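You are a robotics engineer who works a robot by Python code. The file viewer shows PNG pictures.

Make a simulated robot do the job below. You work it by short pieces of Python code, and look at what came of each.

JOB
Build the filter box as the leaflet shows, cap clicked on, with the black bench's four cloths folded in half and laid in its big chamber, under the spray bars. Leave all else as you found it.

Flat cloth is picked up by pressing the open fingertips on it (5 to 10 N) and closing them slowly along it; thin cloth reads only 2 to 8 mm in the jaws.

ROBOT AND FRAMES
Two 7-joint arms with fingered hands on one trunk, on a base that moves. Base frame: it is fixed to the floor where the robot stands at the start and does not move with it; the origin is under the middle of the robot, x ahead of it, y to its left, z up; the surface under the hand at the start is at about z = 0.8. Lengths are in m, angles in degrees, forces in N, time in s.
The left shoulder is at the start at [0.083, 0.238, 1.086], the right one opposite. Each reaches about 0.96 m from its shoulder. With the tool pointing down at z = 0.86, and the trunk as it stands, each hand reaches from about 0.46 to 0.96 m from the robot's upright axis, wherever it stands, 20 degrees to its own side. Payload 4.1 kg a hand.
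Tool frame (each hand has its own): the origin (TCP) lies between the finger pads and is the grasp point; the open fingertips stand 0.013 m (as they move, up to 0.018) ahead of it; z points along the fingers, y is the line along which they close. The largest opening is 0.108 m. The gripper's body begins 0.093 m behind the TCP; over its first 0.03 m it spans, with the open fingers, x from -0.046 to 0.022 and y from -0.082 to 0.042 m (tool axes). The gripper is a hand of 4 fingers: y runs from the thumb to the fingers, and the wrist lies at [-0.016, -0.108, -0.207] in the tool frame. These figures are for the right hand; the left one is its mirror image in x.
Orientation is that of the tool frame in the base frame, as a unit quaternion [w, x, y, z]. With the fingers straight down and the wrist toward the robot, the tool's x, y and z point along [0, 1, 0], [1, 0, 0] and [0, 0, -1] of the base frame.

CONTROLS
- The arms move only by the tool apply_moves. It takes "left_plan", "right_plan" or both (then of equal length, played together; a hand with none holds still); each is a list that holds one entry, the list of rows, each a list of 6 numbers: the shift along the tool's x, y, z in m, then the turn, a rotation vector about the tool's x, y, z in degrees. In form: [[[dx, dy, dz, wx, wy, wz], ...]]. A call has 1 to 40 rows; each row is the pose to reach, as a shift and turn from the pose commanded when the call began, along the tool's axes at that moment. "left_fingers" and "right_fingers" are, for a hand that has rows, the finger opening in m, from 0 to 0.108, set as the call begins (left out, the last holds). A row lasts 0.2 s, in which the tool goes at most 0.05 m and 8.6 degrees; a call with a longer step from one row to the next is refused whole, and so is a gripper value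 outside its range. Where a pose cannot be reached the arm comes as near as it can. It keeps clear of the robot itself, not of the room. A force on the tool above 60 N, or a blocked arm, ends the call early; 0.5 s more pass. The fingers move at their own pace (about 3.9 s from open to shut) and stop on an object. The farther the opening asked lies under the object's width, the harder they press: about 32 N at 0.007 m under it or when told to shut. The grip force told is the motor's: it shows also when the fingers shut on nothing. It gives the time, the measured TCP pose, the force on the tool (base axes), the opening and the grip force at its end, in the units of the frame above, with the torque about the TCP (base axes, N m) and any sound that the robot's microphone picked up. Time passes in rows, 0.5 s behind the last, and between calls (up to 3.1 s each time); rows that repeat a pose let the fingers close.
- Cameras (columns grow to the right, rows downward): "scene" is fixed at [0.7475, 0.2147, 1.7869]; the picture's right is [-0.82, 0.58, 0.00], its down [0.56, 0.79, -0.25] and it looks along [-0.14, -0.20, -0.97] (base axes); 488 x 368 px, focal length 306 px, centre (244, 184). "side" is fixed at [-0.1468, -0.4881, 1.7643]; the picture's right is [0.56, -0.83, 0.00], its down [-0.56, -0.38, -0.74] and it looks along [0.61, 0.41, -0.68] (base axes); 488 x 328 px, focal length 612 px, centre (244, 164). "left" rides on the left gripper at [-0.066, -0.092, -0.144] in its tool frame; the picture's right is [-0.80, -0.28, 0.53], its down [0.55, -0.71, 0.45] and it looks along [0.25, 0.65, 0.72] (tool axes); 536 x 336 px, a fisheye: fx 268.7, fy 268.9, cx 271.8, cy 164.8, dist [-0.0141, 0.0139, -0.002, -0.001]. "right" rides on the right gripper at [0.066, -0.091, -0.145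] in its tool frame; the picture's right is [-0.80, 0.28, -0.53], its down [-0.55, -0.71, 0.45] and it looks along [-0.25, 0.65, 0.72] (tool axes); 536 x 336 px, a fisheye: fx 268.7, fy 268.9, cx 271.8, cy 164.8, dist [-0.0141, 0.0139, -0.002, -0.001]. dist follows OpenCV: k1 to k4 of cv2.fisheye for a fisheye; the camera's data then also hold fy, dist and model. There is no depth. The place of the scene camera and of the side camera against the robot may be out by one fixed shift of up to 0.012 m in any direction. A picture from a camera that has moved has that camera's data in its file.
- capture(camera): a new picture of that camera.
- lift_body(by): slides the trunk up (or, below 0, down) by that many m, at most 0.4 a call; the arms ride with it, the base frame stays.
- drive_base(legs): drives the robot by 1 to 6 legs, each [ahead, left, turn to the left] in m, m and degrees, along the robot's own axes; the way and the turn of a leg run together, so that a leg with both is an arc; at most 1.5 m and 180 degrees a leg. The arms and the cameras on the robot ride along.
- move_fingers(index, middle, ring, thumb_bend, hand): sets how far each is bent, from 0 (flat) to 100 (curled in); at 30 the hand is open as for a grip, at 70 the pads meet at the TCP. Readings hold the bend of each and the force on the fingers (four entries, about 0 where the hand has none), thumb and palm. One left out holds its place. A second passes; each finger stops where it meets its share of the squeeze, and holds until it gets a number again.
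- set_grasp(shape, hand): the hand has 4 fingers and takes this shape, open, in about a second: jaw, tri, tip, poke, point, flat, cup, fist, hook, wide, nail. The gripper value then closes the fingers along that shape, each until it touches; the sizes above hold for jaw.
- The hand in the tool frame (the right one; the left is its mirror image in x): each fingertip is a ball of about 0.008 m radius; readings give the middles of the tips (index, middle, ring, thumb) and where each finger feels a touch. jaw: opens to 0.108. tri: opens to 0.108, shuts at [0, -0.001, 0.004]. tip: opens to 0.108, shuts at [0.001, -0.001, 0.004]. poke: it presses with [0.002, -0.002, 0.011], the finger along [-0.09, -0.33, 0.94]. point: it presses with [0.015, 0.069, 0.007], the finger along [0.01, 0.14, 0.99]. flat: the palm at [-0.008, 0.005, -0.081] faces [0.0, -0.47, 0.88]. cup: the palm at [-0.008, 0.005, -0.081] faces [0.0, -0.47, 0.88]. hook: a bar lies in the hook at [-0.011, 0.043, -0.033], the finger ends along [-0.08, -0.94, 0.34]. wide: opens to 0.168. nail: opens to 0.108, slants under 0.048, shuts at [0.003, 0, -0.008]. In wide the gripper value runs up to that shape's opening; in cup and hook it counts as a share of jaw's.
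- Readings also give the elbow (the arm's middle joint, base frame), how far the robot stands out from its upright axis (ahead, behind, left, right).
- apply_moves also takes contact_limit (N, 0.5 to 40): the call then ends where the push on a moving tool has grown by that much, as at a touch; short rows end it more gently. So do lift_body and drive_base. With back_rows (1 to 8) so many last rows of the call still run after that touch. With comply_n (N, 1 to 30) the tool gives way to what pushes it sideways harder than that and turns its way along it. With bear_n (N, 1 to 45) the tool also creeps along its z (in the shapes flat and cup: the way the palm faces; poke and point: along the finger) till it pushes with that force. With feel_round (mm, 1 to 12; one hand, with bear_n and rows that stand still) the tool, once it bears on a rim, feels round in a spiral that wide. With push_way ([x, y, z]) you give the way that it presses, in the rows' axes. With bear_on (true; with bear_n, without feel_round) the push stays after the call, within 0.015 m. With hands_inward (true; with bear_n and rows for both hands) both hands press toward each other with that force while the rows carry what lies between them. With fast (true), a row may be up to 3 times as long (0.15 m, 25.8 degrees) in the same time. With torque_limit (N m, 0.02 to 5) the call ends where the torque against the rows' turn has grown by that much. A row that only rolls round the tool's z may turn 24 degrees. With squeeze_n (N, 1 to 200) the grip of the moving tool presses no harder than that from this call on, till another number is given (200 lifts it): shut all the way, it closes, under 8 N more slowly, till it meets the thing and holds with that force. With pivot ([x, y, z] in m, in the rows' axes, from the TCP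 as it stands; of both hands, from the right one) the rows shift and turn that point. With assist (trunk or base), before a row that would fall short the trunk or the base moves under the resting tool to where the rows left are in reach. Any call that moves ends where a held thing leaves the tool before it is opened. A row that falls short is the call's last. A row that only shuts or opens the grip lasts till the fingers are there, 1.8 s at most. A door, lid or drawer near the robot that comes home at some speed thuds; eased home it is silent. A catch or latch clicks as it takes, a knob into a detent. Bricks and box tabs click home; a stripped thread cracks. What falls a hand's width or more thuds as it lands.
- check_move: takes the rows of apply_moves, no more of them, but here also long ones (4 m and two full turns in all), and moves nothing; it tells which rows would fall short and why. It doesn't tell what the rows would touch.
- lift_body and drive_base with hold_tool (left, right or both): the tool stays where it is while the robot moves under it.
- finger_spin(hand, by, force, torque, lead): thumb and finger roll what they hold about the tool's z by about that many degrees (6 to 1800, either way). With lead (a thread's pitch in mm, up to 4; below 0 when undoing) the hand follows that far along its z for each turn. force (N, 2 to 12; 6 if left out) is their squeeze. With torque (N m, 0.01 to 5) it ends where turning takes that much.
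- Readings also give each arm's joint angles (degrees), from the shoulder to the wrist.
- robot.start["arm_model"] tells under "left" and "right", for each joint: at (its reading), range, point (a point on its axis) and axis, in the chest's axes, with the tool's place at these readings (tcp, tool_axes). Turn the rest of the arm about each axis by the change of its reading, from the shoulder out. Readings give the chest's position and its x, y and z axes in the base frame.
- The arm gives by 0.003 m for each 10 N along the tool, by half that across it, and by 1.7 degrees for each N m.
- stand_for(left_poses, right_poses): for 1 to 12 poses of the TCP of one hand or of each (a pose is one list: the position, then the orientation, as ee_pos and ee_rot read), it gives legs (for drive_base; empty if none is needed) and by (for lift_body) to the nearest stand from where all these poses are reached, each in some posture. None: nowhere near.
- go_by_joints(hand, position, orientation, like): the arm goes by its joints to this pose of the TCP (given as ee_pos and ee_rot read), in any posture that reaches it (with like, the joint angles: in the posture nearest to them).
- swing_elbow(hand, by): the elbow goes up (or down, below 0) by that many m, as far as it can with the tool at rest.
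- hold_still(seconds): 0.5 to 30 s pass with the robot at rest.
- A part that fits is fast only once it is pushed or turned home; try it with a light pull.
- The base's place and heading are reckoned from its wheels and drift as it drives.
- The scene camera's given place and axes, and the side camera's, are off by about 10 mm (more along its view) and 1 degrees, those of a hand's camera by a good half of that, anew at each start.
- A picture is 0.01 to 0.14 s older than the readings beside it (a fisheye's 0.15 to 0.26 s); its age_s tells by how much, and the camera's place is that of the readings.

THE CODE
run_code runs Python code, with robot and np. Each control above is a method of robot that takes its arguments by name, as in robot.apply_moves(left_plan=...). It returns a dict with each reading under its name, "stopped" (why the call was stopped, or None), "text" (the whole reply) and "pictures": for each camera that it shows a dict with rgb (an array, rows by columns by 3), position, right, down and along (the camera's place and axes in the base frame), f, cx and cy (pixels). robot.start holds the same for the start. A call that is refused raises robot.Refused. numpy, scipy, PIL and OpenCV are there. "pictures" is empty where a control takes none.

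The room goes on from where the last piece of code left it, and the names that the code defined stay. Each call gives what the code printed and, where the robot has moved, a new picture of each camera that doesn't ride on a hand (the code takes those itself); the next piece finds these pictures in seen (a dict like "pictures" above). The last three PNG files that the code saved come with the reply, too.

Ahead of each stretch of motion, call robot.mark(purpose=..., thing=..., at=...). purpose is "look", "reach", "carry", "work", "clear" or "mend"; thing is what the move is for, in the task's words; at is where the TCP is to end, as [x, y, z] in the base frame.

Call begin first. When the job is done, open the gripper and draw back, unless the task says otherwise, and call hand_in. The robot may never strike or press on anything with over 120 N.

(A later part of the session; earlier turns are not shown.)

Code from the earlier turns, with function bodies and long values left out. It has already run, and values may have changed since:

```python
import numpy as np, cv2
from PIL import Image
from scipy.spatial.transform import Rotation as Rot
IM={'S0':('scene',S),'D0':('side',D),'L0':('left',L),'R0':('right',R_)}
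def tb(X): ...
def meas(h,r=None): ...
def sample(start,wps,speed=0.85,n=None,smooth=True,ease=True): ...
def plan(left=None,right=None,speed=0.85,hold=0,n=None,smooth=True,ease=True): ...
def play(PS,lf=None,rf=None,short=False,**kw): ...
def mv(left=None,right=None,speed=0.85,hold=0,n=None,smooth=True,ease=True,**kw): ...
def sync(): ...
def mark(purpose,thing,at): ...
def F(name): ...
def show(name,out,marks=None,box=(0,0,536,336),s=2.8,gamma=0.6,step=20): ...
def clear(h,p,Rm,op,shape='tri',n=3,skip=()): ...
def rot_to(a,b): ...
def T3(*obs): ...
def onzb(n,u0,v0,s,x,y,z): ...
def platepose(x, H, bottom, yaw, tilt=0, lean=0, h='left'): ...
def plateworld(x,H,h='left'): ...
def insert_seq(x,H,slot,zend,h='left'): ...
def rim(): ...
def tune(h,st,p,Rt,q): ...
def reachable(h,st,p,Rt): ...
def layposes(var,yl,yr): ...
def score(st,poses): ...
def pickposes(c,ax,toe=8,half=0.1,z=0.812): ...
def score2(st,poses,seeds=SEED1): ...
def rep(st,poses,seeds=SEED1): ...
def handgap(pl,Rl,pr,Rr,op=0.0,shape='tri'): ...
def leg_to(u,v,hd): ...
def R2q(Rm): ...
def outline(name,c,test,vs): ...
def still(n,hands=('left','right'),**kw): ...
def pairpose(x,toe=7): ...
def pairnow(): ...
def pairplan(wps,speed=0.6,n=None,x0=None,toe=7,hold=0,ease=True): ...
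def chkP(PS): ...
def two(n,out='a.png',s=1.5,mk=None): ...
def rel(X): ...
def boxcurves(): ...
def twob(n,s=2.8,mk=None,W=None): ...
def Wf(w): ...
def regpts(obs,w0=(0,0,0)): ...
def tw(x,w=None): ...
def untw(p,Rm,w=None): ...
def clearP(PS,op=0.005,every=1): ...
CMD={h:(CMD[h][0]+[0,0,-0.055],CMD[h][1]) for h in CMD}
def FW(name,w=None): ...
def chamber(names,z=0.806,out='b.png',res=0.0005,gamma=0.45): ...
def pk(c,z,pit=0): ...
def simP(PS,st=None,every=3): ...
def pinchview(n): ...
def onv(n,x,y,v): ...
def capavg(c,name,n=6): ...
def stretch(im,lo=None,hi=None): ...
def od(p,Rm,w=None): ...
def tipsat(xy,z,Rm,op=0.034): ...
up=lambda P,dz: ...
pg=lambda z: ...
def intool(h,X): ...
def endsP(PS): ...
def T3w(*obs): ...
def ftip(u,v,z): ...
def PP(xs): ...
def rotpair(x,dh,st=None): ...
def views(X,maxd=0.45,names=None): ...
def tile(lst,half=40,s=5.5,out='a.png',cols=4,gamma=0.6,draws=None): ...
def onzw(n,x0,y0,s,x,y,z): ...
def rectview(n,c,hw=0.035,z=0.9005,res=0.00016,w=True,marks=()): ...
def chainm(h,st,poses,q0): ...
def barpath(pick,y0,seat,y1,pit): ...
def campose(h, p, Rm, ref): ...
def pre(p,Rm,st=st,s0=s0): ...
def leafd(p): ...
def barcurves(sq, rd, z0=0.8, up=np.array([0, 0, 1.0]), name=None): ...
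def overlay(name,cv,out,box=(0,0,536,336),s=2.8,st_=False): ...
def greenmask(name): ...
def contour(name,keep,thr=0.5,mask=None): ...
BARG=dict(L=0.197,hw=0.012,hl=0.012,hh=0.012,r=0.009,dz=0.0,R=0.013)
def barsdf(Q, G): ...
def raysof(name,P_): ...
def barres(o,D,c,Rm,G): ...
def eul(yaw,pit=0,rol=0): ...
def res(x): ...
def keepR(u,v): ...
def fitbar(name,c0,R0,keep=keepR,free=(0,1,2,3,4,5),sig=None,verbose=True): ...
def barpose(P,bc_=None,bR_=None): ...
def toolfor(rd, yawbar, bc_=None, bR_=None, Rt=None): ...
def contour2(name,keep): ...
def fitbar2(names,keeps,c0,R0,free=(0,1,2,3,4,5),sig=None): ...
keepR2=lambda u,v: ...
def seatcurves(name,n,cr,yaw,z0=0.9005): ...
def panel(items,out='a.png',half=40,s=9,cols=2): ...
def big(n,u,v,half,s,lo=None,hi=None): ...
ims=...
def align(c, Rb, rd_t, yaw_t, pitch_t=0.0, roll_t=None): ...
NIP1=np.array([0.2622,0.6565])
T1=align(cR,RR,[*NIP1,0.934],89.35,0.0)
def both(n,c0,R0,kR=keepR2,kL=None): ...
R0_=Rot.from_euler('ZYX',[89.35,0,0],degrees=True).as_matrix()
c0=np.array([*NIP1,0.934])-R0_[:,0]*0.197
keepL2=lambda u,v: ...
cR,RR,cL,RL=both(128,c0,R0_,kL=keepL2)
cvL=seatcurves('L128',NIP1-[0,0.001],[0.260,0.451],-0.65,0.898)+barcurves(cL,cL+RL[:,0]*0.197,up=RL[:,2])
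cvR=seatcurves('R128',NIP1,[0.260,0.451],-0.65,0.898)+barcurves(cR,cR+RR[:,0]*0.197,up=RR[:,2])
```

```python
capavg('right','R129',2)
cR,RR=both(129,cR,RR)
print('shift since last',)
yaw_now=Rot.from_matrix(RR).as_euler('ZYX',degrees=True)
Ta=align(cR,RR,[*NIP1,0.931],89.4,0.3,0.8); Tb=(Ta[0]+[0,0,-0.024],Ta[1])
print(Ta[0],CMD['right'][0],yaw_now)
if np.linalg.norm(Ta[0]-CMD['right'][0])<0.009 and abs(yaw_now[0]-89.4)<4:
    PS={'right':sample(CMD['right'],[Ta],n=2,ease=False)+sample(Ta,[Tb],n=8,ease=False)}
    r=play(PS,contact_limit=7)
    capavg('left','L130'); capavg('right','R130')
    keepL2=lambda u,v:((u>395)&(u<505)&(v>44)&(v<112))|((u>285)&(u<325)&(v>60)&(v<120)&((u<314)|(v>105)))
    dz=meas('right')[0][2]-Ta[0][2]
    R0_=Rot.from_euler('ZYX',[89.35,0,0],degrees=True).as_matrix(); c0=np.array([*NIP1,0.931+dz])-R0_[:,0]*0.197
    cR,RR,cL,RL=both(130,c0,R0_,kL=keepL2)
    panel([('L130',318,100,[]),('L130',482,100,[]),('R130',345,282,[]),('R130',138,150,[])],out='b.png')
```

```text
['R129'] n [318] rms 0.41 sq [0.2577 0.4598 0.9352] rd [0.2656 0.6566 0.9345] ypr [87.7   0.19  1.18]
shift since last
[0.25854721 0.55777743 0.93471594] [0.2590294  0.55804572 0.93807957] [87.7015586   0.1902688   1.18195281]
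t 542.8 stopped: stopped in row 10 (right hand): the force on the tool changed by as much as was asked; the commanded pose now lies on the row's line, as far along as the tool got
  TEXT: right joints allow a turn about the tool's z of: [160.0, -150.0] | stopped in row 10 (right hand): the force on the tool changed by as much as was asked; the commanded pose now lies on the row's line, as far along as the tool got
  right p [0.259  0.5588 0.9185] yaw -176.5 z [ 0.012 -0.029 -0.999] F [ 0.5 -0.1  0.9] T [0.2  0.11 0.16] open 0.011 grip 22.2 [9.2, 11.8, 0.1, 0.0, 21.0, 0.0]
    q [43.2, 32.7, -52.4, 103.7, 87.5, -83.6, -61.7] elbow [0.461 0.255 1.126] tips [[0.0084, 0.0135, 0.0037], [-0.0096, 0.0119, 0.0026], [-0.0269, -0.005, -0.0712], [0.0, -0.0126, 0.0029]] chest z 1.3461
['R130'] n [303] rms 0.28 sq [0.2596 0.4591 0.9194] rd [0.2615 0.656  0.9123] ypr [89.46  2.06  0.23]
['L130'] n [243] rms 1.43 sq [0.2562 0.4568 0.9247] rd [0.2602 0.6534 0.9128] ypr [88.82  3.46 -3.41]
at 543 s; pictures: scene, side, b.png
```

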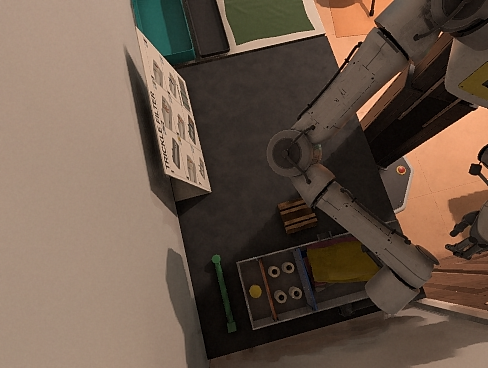

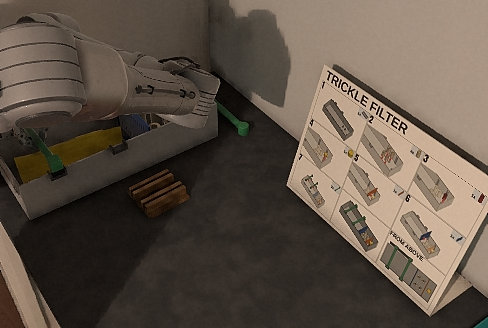

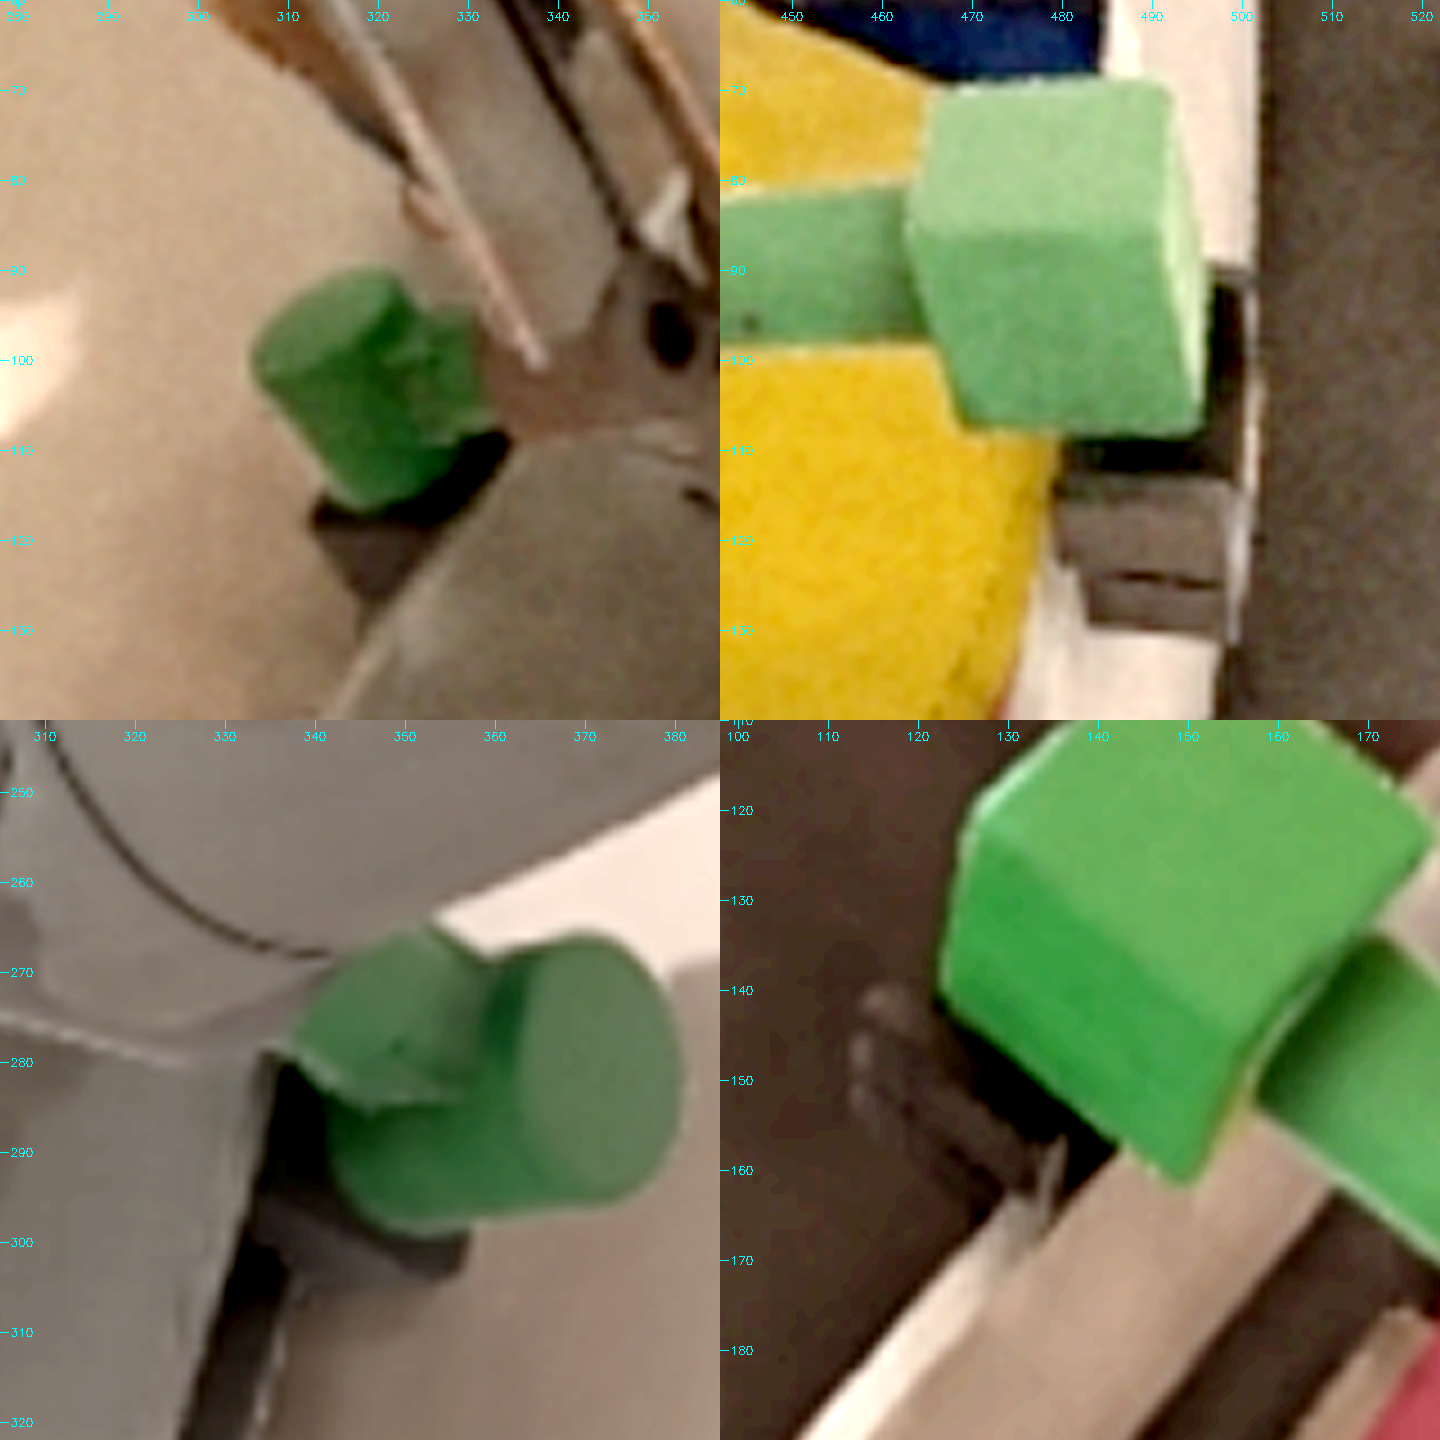

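```python
for z in (0.898,0.8995):
    b=onzb('L127',466,88,16,396,577,z); print('near cheek foot',b)
for z in (0.906,0.908,0.910,0.912): print(z,onzb('L127',466,88,16,380,452,z),onzb('L127',466,88,16,380,403,z),'far cheek top',onzb('L128',442,57,9,1215-720,292,z))
ims=[big('L130',484,104,26,13.5,40,190),big('R130',132,150,26,13.5,70,150),big('R128',128,165,26,13.5,70,150),big('R127',45,318,18,19.5,70,170)]
Image.fromarray(np.vstack([np.hstack(ims[:2]),np.hstack(ims[2:])])).save('a.png')
keepL2=lambda u,v:((u>395)&(u<505)&(v>60)&(v<112))|((u>285)&(u<328)&(v>80)&(v<120)&((u<323)|(v>110)))
cL,RL,PL=fitbar2(['L130'],[keepL2],cR,RR)
cvL=seatcurves('L130',NIP1-[0,0.001],[0.260,0.451],-0.65,0.898)+barcurves(cL,cL+RL[:,0]*0.197,up=RL[:,2])
cvR=seatcurves('R130',NIP1,[0.260,0.451],-0.65,0.898)+barcurves(cR,cR+RR[:,0]*0.197,up=RR[:,2])
panel([('L130',318,100,cvL),('L130',482,100,cvL),('R130',345,282,cvR),('R130',138,150,cvR)],out='b.png')
```

```text
near cheek foot [0.2423 0.449  0.898 ]
near cheek foot [0.2408 0.4488 0.8995]
0.906 [0.2431 0.4493 0.906 ] [0.2468 0.4496 0.906 ] far cheek top [0.2787 0.4446 0.906 ]
0.908 [0.2409 0.4489 0.908 ] [0.2445 0.4492 0.908 ] far cheek top [0.2761 0.4443 0.908 ]
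0.91 [0.2387 0.4485 0.91  ] [0.2423 0.4488 0.91  ] far cheek top [0.2735 0.4439 0.91  ]
0.912 [0.2366 0.4481 0.912 ] [0.2401 0.4485 0.912 ] far cheek top [0.2708 0.4436 0.912 ]
['L130'] n [253] rms 1.41 sq [0.2562 0.4568 0.9247] rd [0.2601 0.6534 0.9127] ypr [88.86  3.5  -3.39]
at 543 s; pictures: a.png, b.png
```

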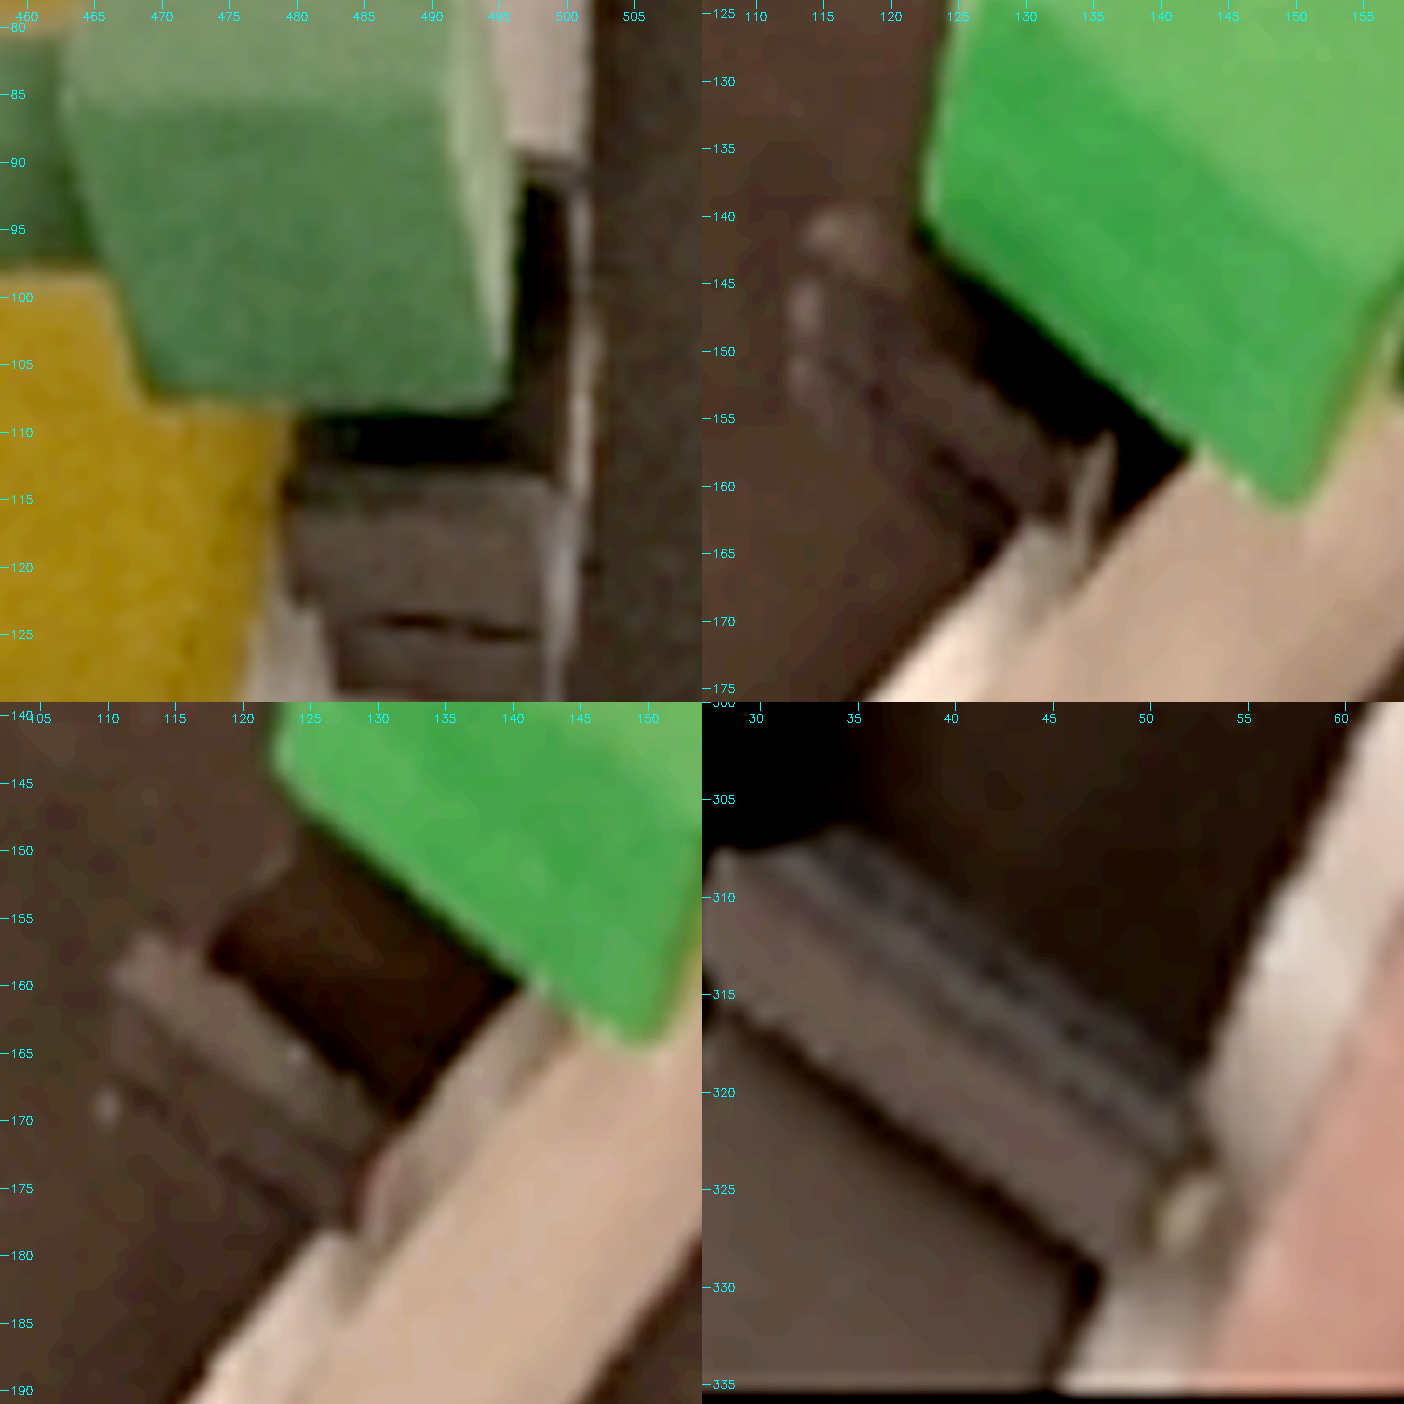

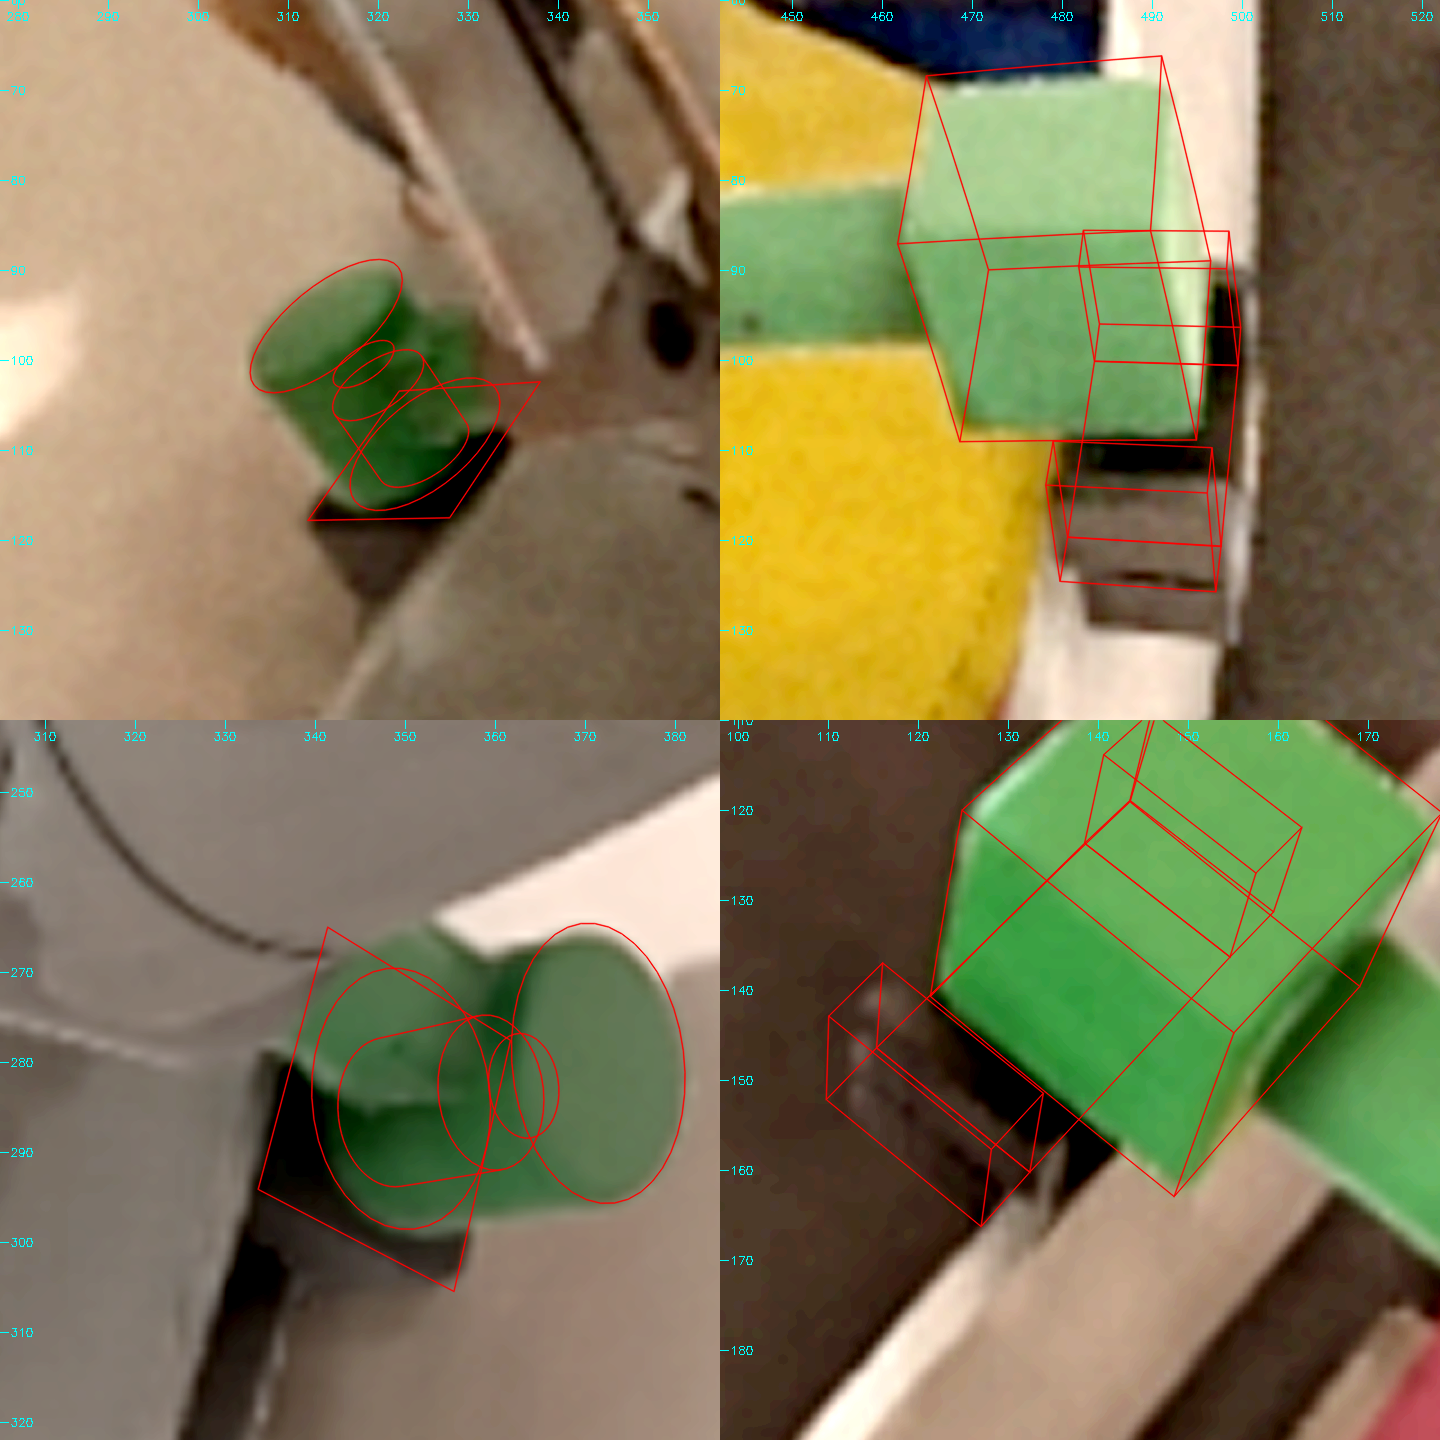

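```python
sync()
mark('work','spray bar 1',CMD['right'][0]-[0,0,0.006])
r=still(7,('right',),bear_n=16)
capavg('left','L131',4); capavg('right','R131',4)
cR,RR=both(131,cR-[0,0,0.008],Rot.from_euler('ZYX',[89.35,0,0],degrees=True).as_matrix())
panel([('L131',318,100,[]),('L131',482,104,[]),('R131',345,282,[]),('R131',138,145,[])],out='b.png')
print(r['text'])
```

```text
t 544.7 stopped: None
  TEXT: right joints allow a turn about the tool's z of: [150.0, -150.0]
  right p [0.2588 0.5581 0.9   ] yaw -176.5 z [ 0.013 -0.028 -1.   ] F [-0.2  0.6  1.1] T [0.04 0.06 0.35] open 0.0034 grip 21.9 [0.2, 0.7, 0.3, 0.1, 0.0, 0.1]
    q [42.2, 32.0, -53.3, 101.9, 86.3, -82.6, -63.6] elbow [0.456 0.253 1.119] tips [[0.0095, 0.0098, 0.0025], [-0.0101, -0.0021, -0.0014], [-0.0269, -0.005, -0.0712], [0.0032, 0.0023, -0.0016]] chest z 1.3462
['R131'] n [232] rms 0.36 sq [0.2583 0.455  0.9123] rd [0.2468 0.6509 0.9301] ypr [93.35 -5.17 13.46]
time_s: 544.7
left_ee_pos: [0.275, 0.4848, 0.9548]
left_ee_rot: [0.065, 0.484, 0.865, 0.115]
left_ft_force: [1.4, 0.2, -1.4]
left_mean force: [1.81, 0.34, -1.63]
left_ft_torque: [0.11, -0.26, 0.05]
left_opening: 0.0258
left_finger_force: 0.1
left_shape: tri
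left_bend: [60.0, 60.0, 95.0, 61.0]
left_finger forces: [0.0, 0.0, 0.1, 0.1, 0.1, 0.0]
left_fingertips: [[-0.0094, 0.0209, 0.0041], [0.009, 0.02, 0.0043], [0.0257, -0.0079, -0.0592], [0.0007, -0.0218, 0.0026]]
left_joint angles: [0.3, 26.4, -65.7, 136.0, -36.2, -87.7, 60.8]
left_elbow: [-0.14, 0.559, 0.991]
right_ee_pos: [0.4394, 0.4306, 0.9]
right_ee_rot: [-0.008, -0.593, 0.805, -0.013]
right_ft_force: [0.0, 0.6, 1.1]
right_mean force: [-0.4, 0.15, 3.6]
right_ft_torque: [0.06, 0.04, 0.35]
right_opening: 0.0034
right_finger_force: 21.9
right_shape: tri
right_bend: [69.0, 73.0, 100.0, 73.0]
right_finger forces: [0.2, 0.7, 0.3, 0.1, 0.0, 0.1]
right_fingertips: [[0.0095, 0.0098, 0.0025], [-0.0101, -0.0021, -0.0014], [-0.0269, -0.005, -0.0712], [0.0032, 0.0023, -0.0016]]
right_touch: [-, [-0.0089, 0.0137, -0.0192], -, -]
right_joint angles: [42.2, 32.0, -53.3, 101.9, 86.3, -82.6, -63.6]
right_elbow: [0.516, 0.076, 1.119]
right joints allow a turn about the tool's z of: [150.0, -150.0]
trunk travel left (down, up): [-0.853, 0.087]
robot x, y, heading: [0.0056, 0.1957, 34.3]
stands out: [0.63, 0.29, 0.46, 0.46]
chest position: [0.0102, 0.1971, 1.3462]
chest axes: [[0.824, 0.5666, -0.0027], [-0.5666, 0.824, -0.0001], [0.0022, 0.0016, 1.0]]
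at 545 s; pictures: scene, side, b.png
```

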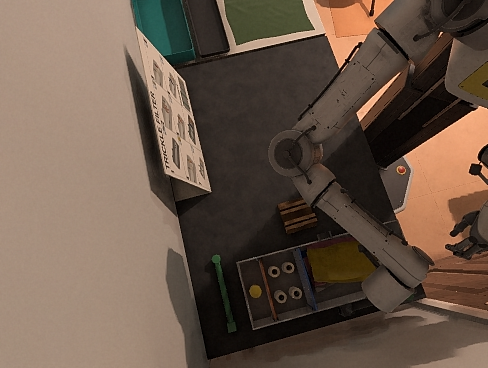

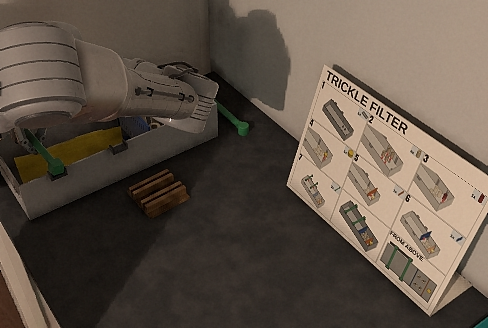

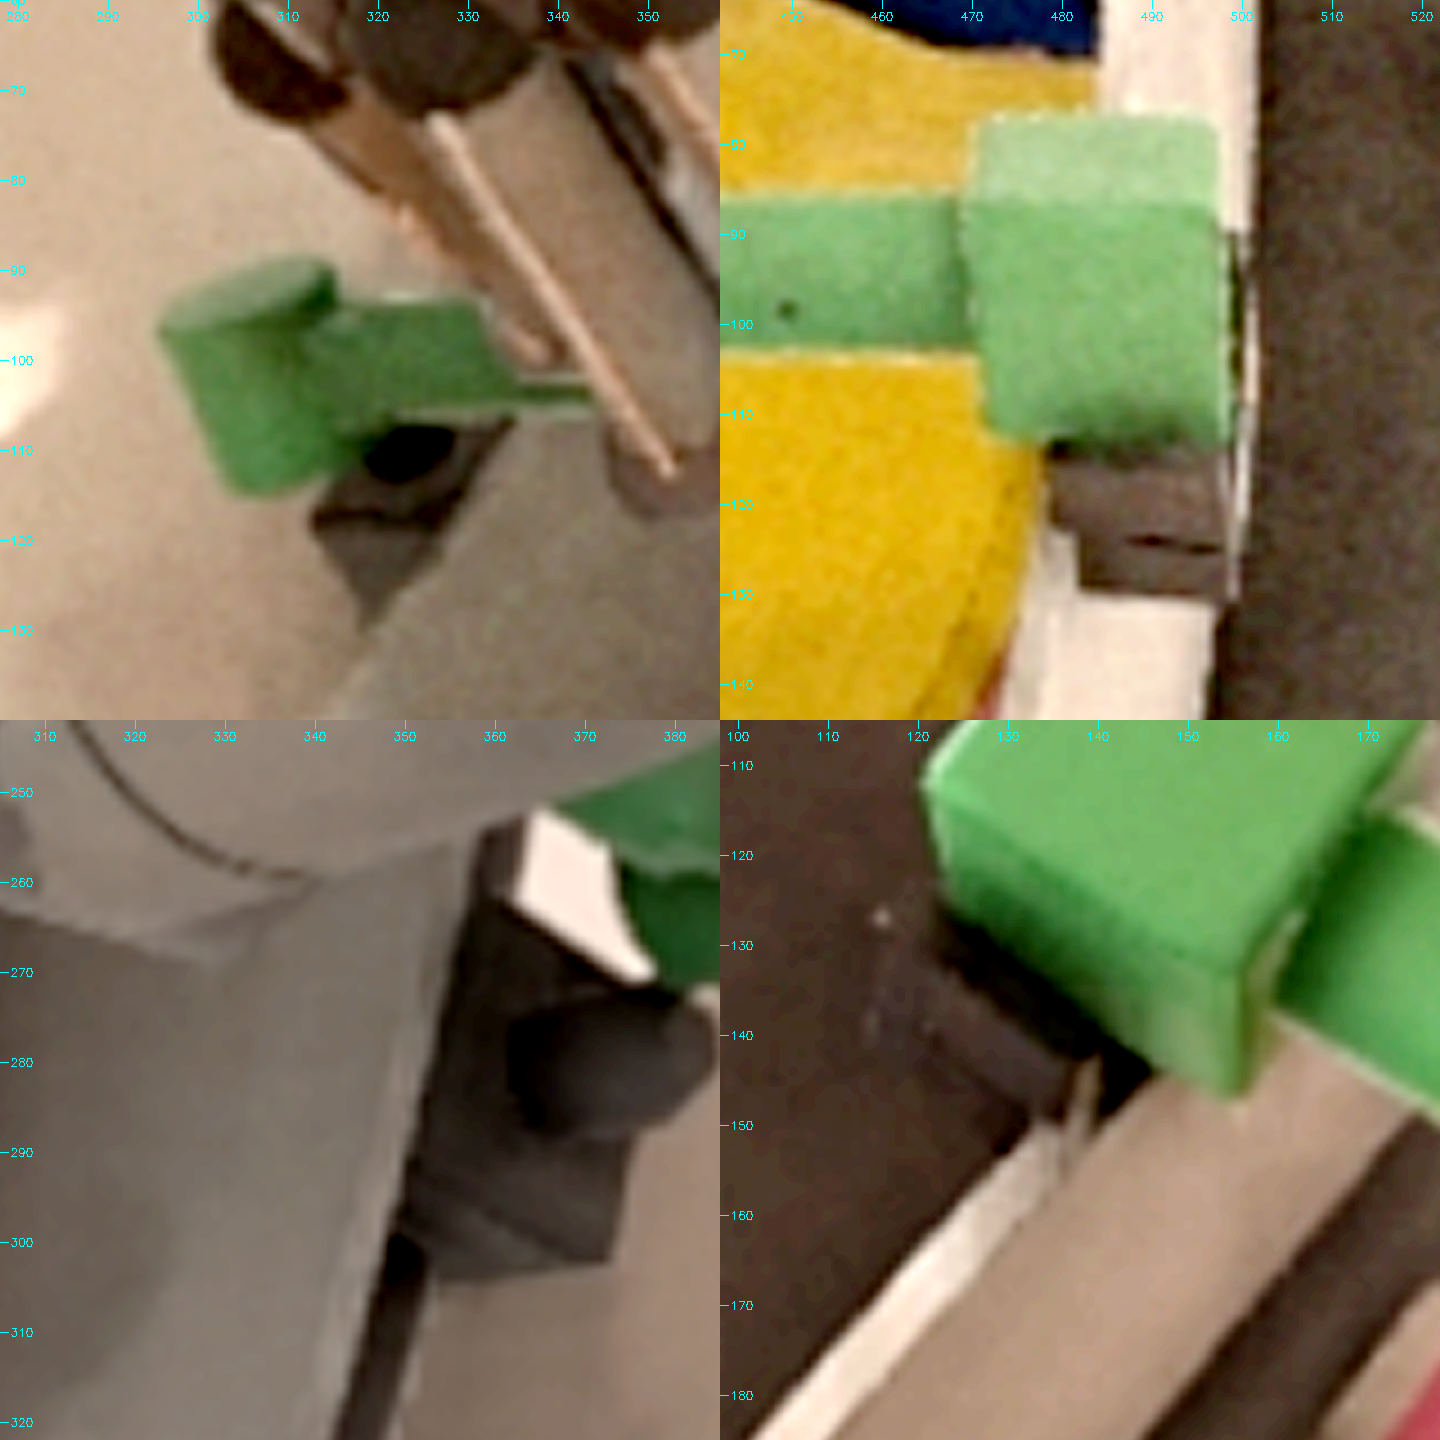

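```python
capavg('left','L132',6); capavg('right','R132',6)
show('L132','a.png',box=(270,0,536,170),s=5.5); show('R132','b.png',box=(100,70,440,320),s=4.4)
def contour2(name,keep):
    im=cv2.GaussianBlur(IM[name][1]['rgb'].astype(np.float32),(0,0),0.5); g=im[...,1]-im[...,0]-np.maximum(im[...,2]-im[...,1]+6,0)*2*(im[...,2]>im[...,0])
    k=np.ones((5,5),np.uint8); hi=cv2.dilate(g,k); lo=cv2.erode(g,k)
    gn=np.where((hi>5)&(lo<0),(g-lo)/np.maximum(hi-lo,1e-3),(g>2)*1.0).astype(np.float32)
    S=4; gn=cv2.resize(gn,None,fx=S,fy=S,interpolation=cv2.INTER_LINEAR)
    cs,_=cv2.findContours((gn>0.5).astype(np.uint8),cv2.RETR_LIST,cv2.CHAIN_APPROX_NONE)
    P_=np.vstack([c[:,0,:] for c in cs if len(c)>120]).astype(float)[::5]; P_=(P_+0.5)/S-0.5
    return P_[keep(P_[:,0],P_[:,1])]
kR=lambda u,v:((u>100)&(u<250)&(v>75)&(v<215))|((u>372)&(u<430)&(v>235)&(v<285)&((u>398)|(v>258)))
kL=lambda u,v:((u>405)&(u<505)&(v>74)&(v<112))|((u>285)&(u<330)&(v>80)&(v<120))
cR,RR,PR=fitbar2(['R132'],[kR],cR,RR); cL,RL,PL=fitbar2(['L132'],[kL],cR,RR)
pm,Rm_=meas('right'); print('mid in tool',(Rm_.T@(cR+RR[:,0]*0.0985-pm)).round(4))
```

```text
['R132'] n [303] rms 0.48 sq [0.2589 0.4554 0.9135] rd [0.2463 0.6514 0.9281] ypr [93.68 -4.24 13.59]
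['L132'] n [232] rms 0.36 sq [0.2599 0.4541 0.915 ] rd [0.245  0.6501 0.9284] ypr [94.35 -3.92 15.36]
mid in tool [ 0.0049  0.0063 -0.0207]
at 545 s; pictures: a.png, b.png
```

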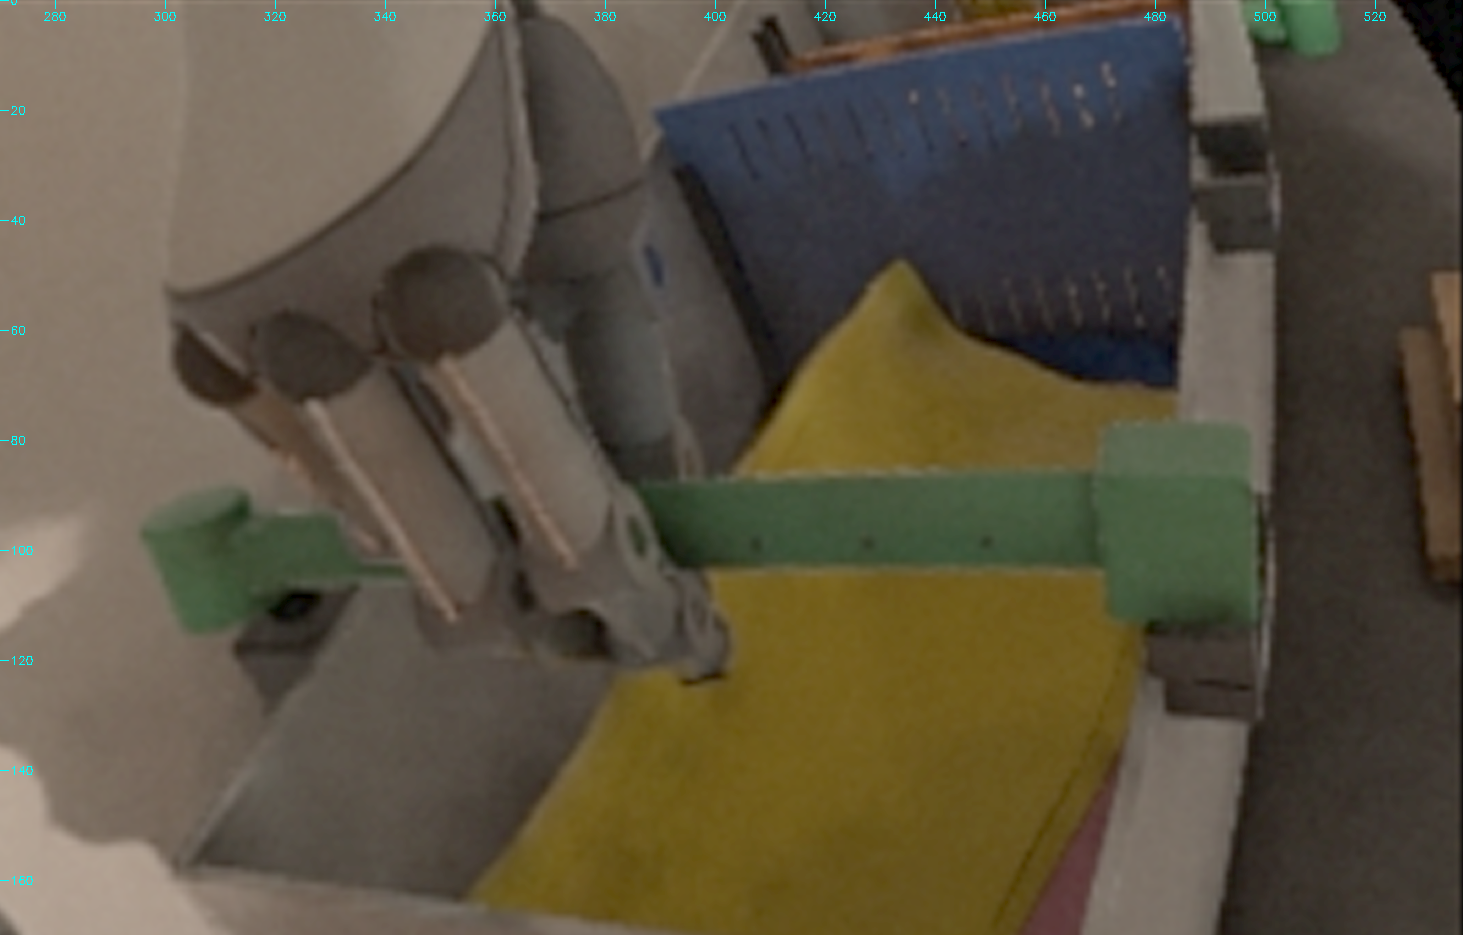

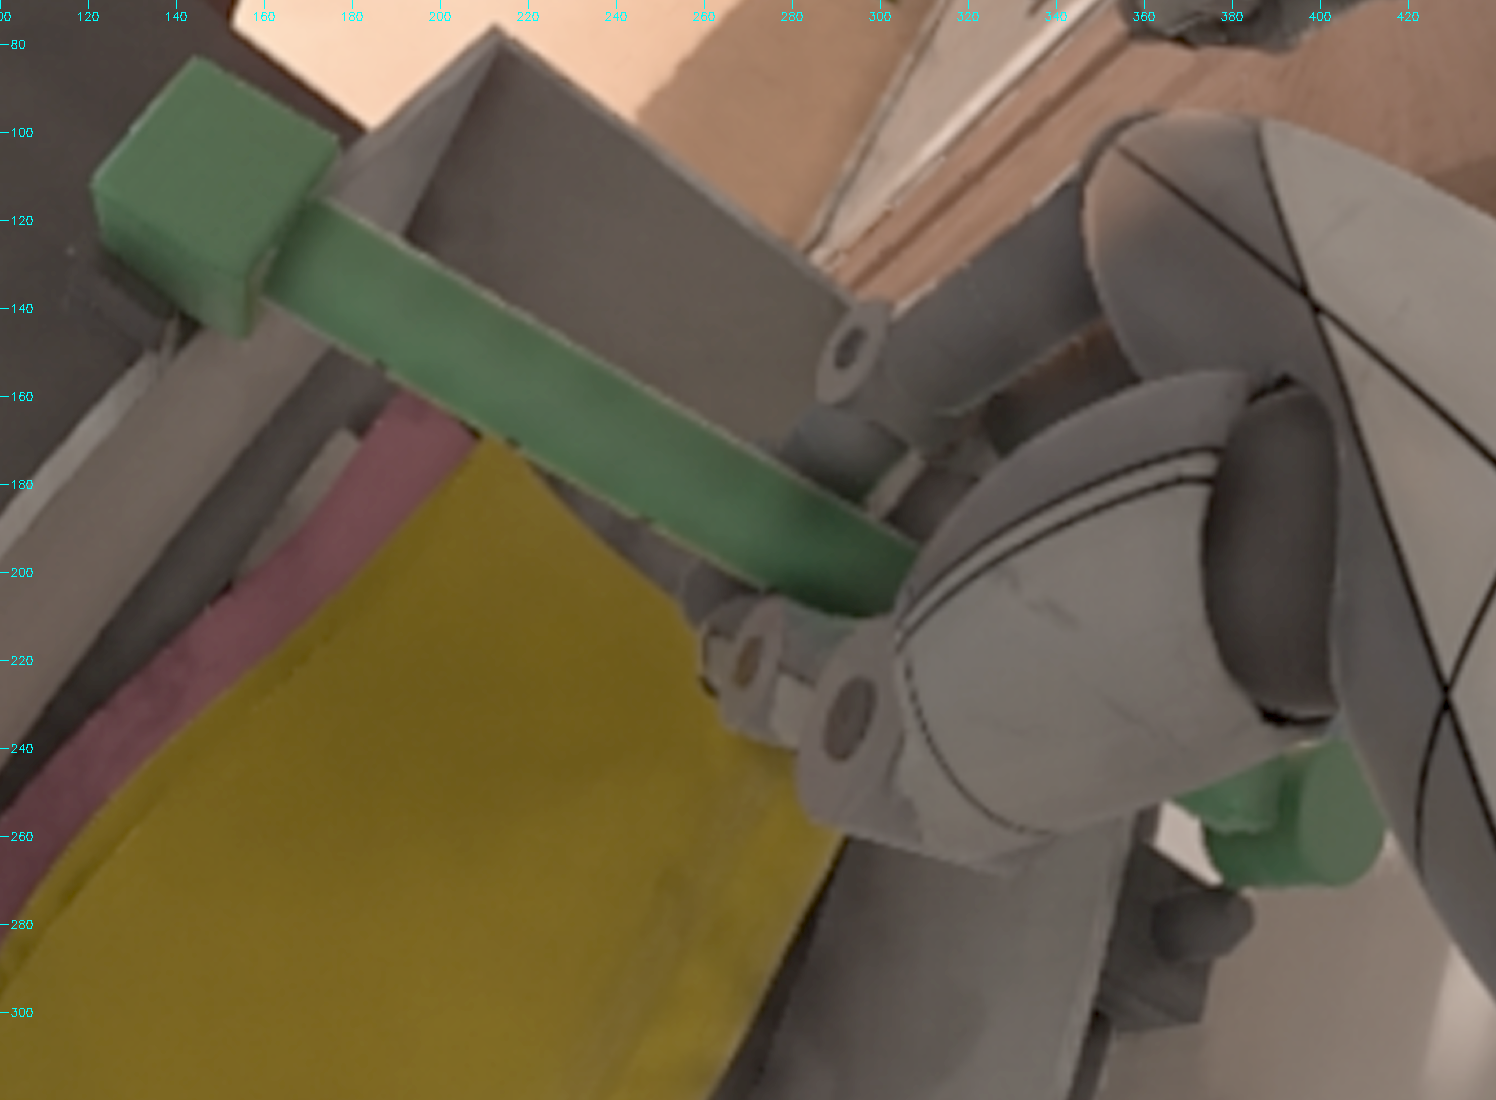

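```python
rr=robot.capture(camera='right'); print([k for k in rr if k!='pictures'][:8]); 
for k in ('right_touch','right_finger forces','right_fingertips','right_ft_force'): print(k,rr.get(k))
sync()
T2=align(cR,RR,[0.2622,0.6555,0.9325],89.4,-5.7,2.5)
print(T2[0],CMD['right'][0],T2[1].round(3))
PS=plan(right=[T2],n=5,hold=1); chkP(PS); simP(PS,every=5)
print(clear('right',*untw(*T2),0.0,'tri',3),handgap(*CMD['left'],*T2,0.026))
T3_=(T2[0]-[0,0,0.014],T2[1]); print(clear('right',*untw(*T3_),0.0,'tri',3),clear('right',*untw(*T3_),0.03,'tri',3))
```

```text
['stopped', 'text', 'taken']
right_touch None
right_finger forces None
right_fingertips None
right_ft_force None
[0.27169276 0.56203633 0.90366927] [0.25882784 0.55811905 0.9       ] [[-0.034 -0.979  0.202]
 [-0.999  0.033 -0.007]
 [ 0.    -0.202 -0.979]]
6 rows: every row is in reach
right 
right 0 [0.261 0.559 0.901] err 0.000 0.0 marg 35 [ 44.  33. -56. 102.  86. -80. -62.] elb [0.46 0.26 1.13]
right 5 [0.272 0.562 0.904] err 0.000 0.0 marg 37 [ 50.  37. -67. 107.  79. -73. -51.] elb [0.48 0.27 1.17]
[(0.0358, 'boxN', 'middle'), (0.041, 'manif', 'ring'), (0.048, 'boxL', 'ring')] (np.float64(0.0871), 'index', 'palm')
[(0.0278, 'boxN', 'middle'), (0.0356, 'manif', 'ring'), (0.0389, 'boxL', 'ring')] [(0.0218, 'boxN', 'middle'), (0.0356, 'manif', 'ring'), (0.0389, 'boxL', 'ring')]
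at 545 s; pictures: scene, side
```

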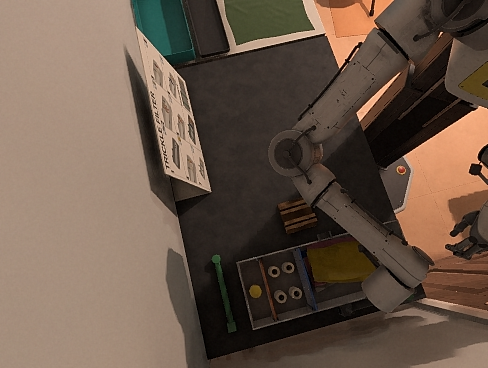

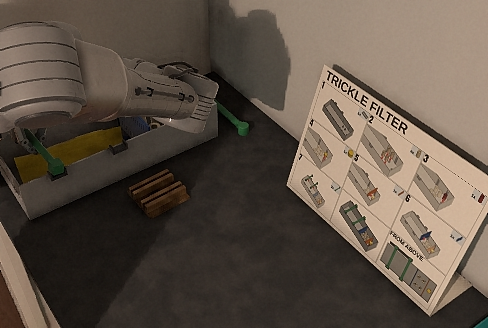

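```python
Tw=align(cR,RR,[0.250,0.653,0.9335],92.6,-5.9,6)
T2=align(cR,RR,[0.2622,0.6555,0.9335],89.4,-6.0,2.5)
mark('mend','spray bar 1',T2[0]-[0,0,0.014])
r=mv(right=[Tw,T2],n=7,hold=1,contact_limit=8)
print(r['right_touch'])
capavg('left','L133',4); capavg('right','R133',4)
show('L133','a.png',box=(270,0,536,170),s=5.5); show('R133','b.png',box=(100,70,440,320),s=4.4)
```

```text
t 546.8 stopped: None
  TEXT: right joints allow a turn about the tool's z of: [140.0, -140.0]
  right p [0.2716 0.5625 0.9038] yaw 177.9 z [ 0.198 -0.    -0.98 ] F [ 0.1 -0.7  0.1] T [0.18 0.06 0.11] open 0.0011 grip 21.9 [0.8, 2.2, 0.6, 0.0, 2.0, 0.0]
    q [42.8, 32.9, -56.9, 107.9, 74.0, -81.9, -52.2] elbow [0.46  0.252 1.123] tips [[0.0111, 0.0089, 0.0042], [-0.0116, -0.0041, -0.0023], [-0.0269, -0.005, -0.0712], [0.0022, 0.0028, -0.0009]] chest z 1.3462
[[0.0126, 0.0132, -0.0206], [-0.0138, 0.0127, -0.0199], [-0.0314, 0.0103, -0.0347], [0.0025, -0.0009, -0.022]]
at 547 s; pictures: scene, side, a.png, b.png
```

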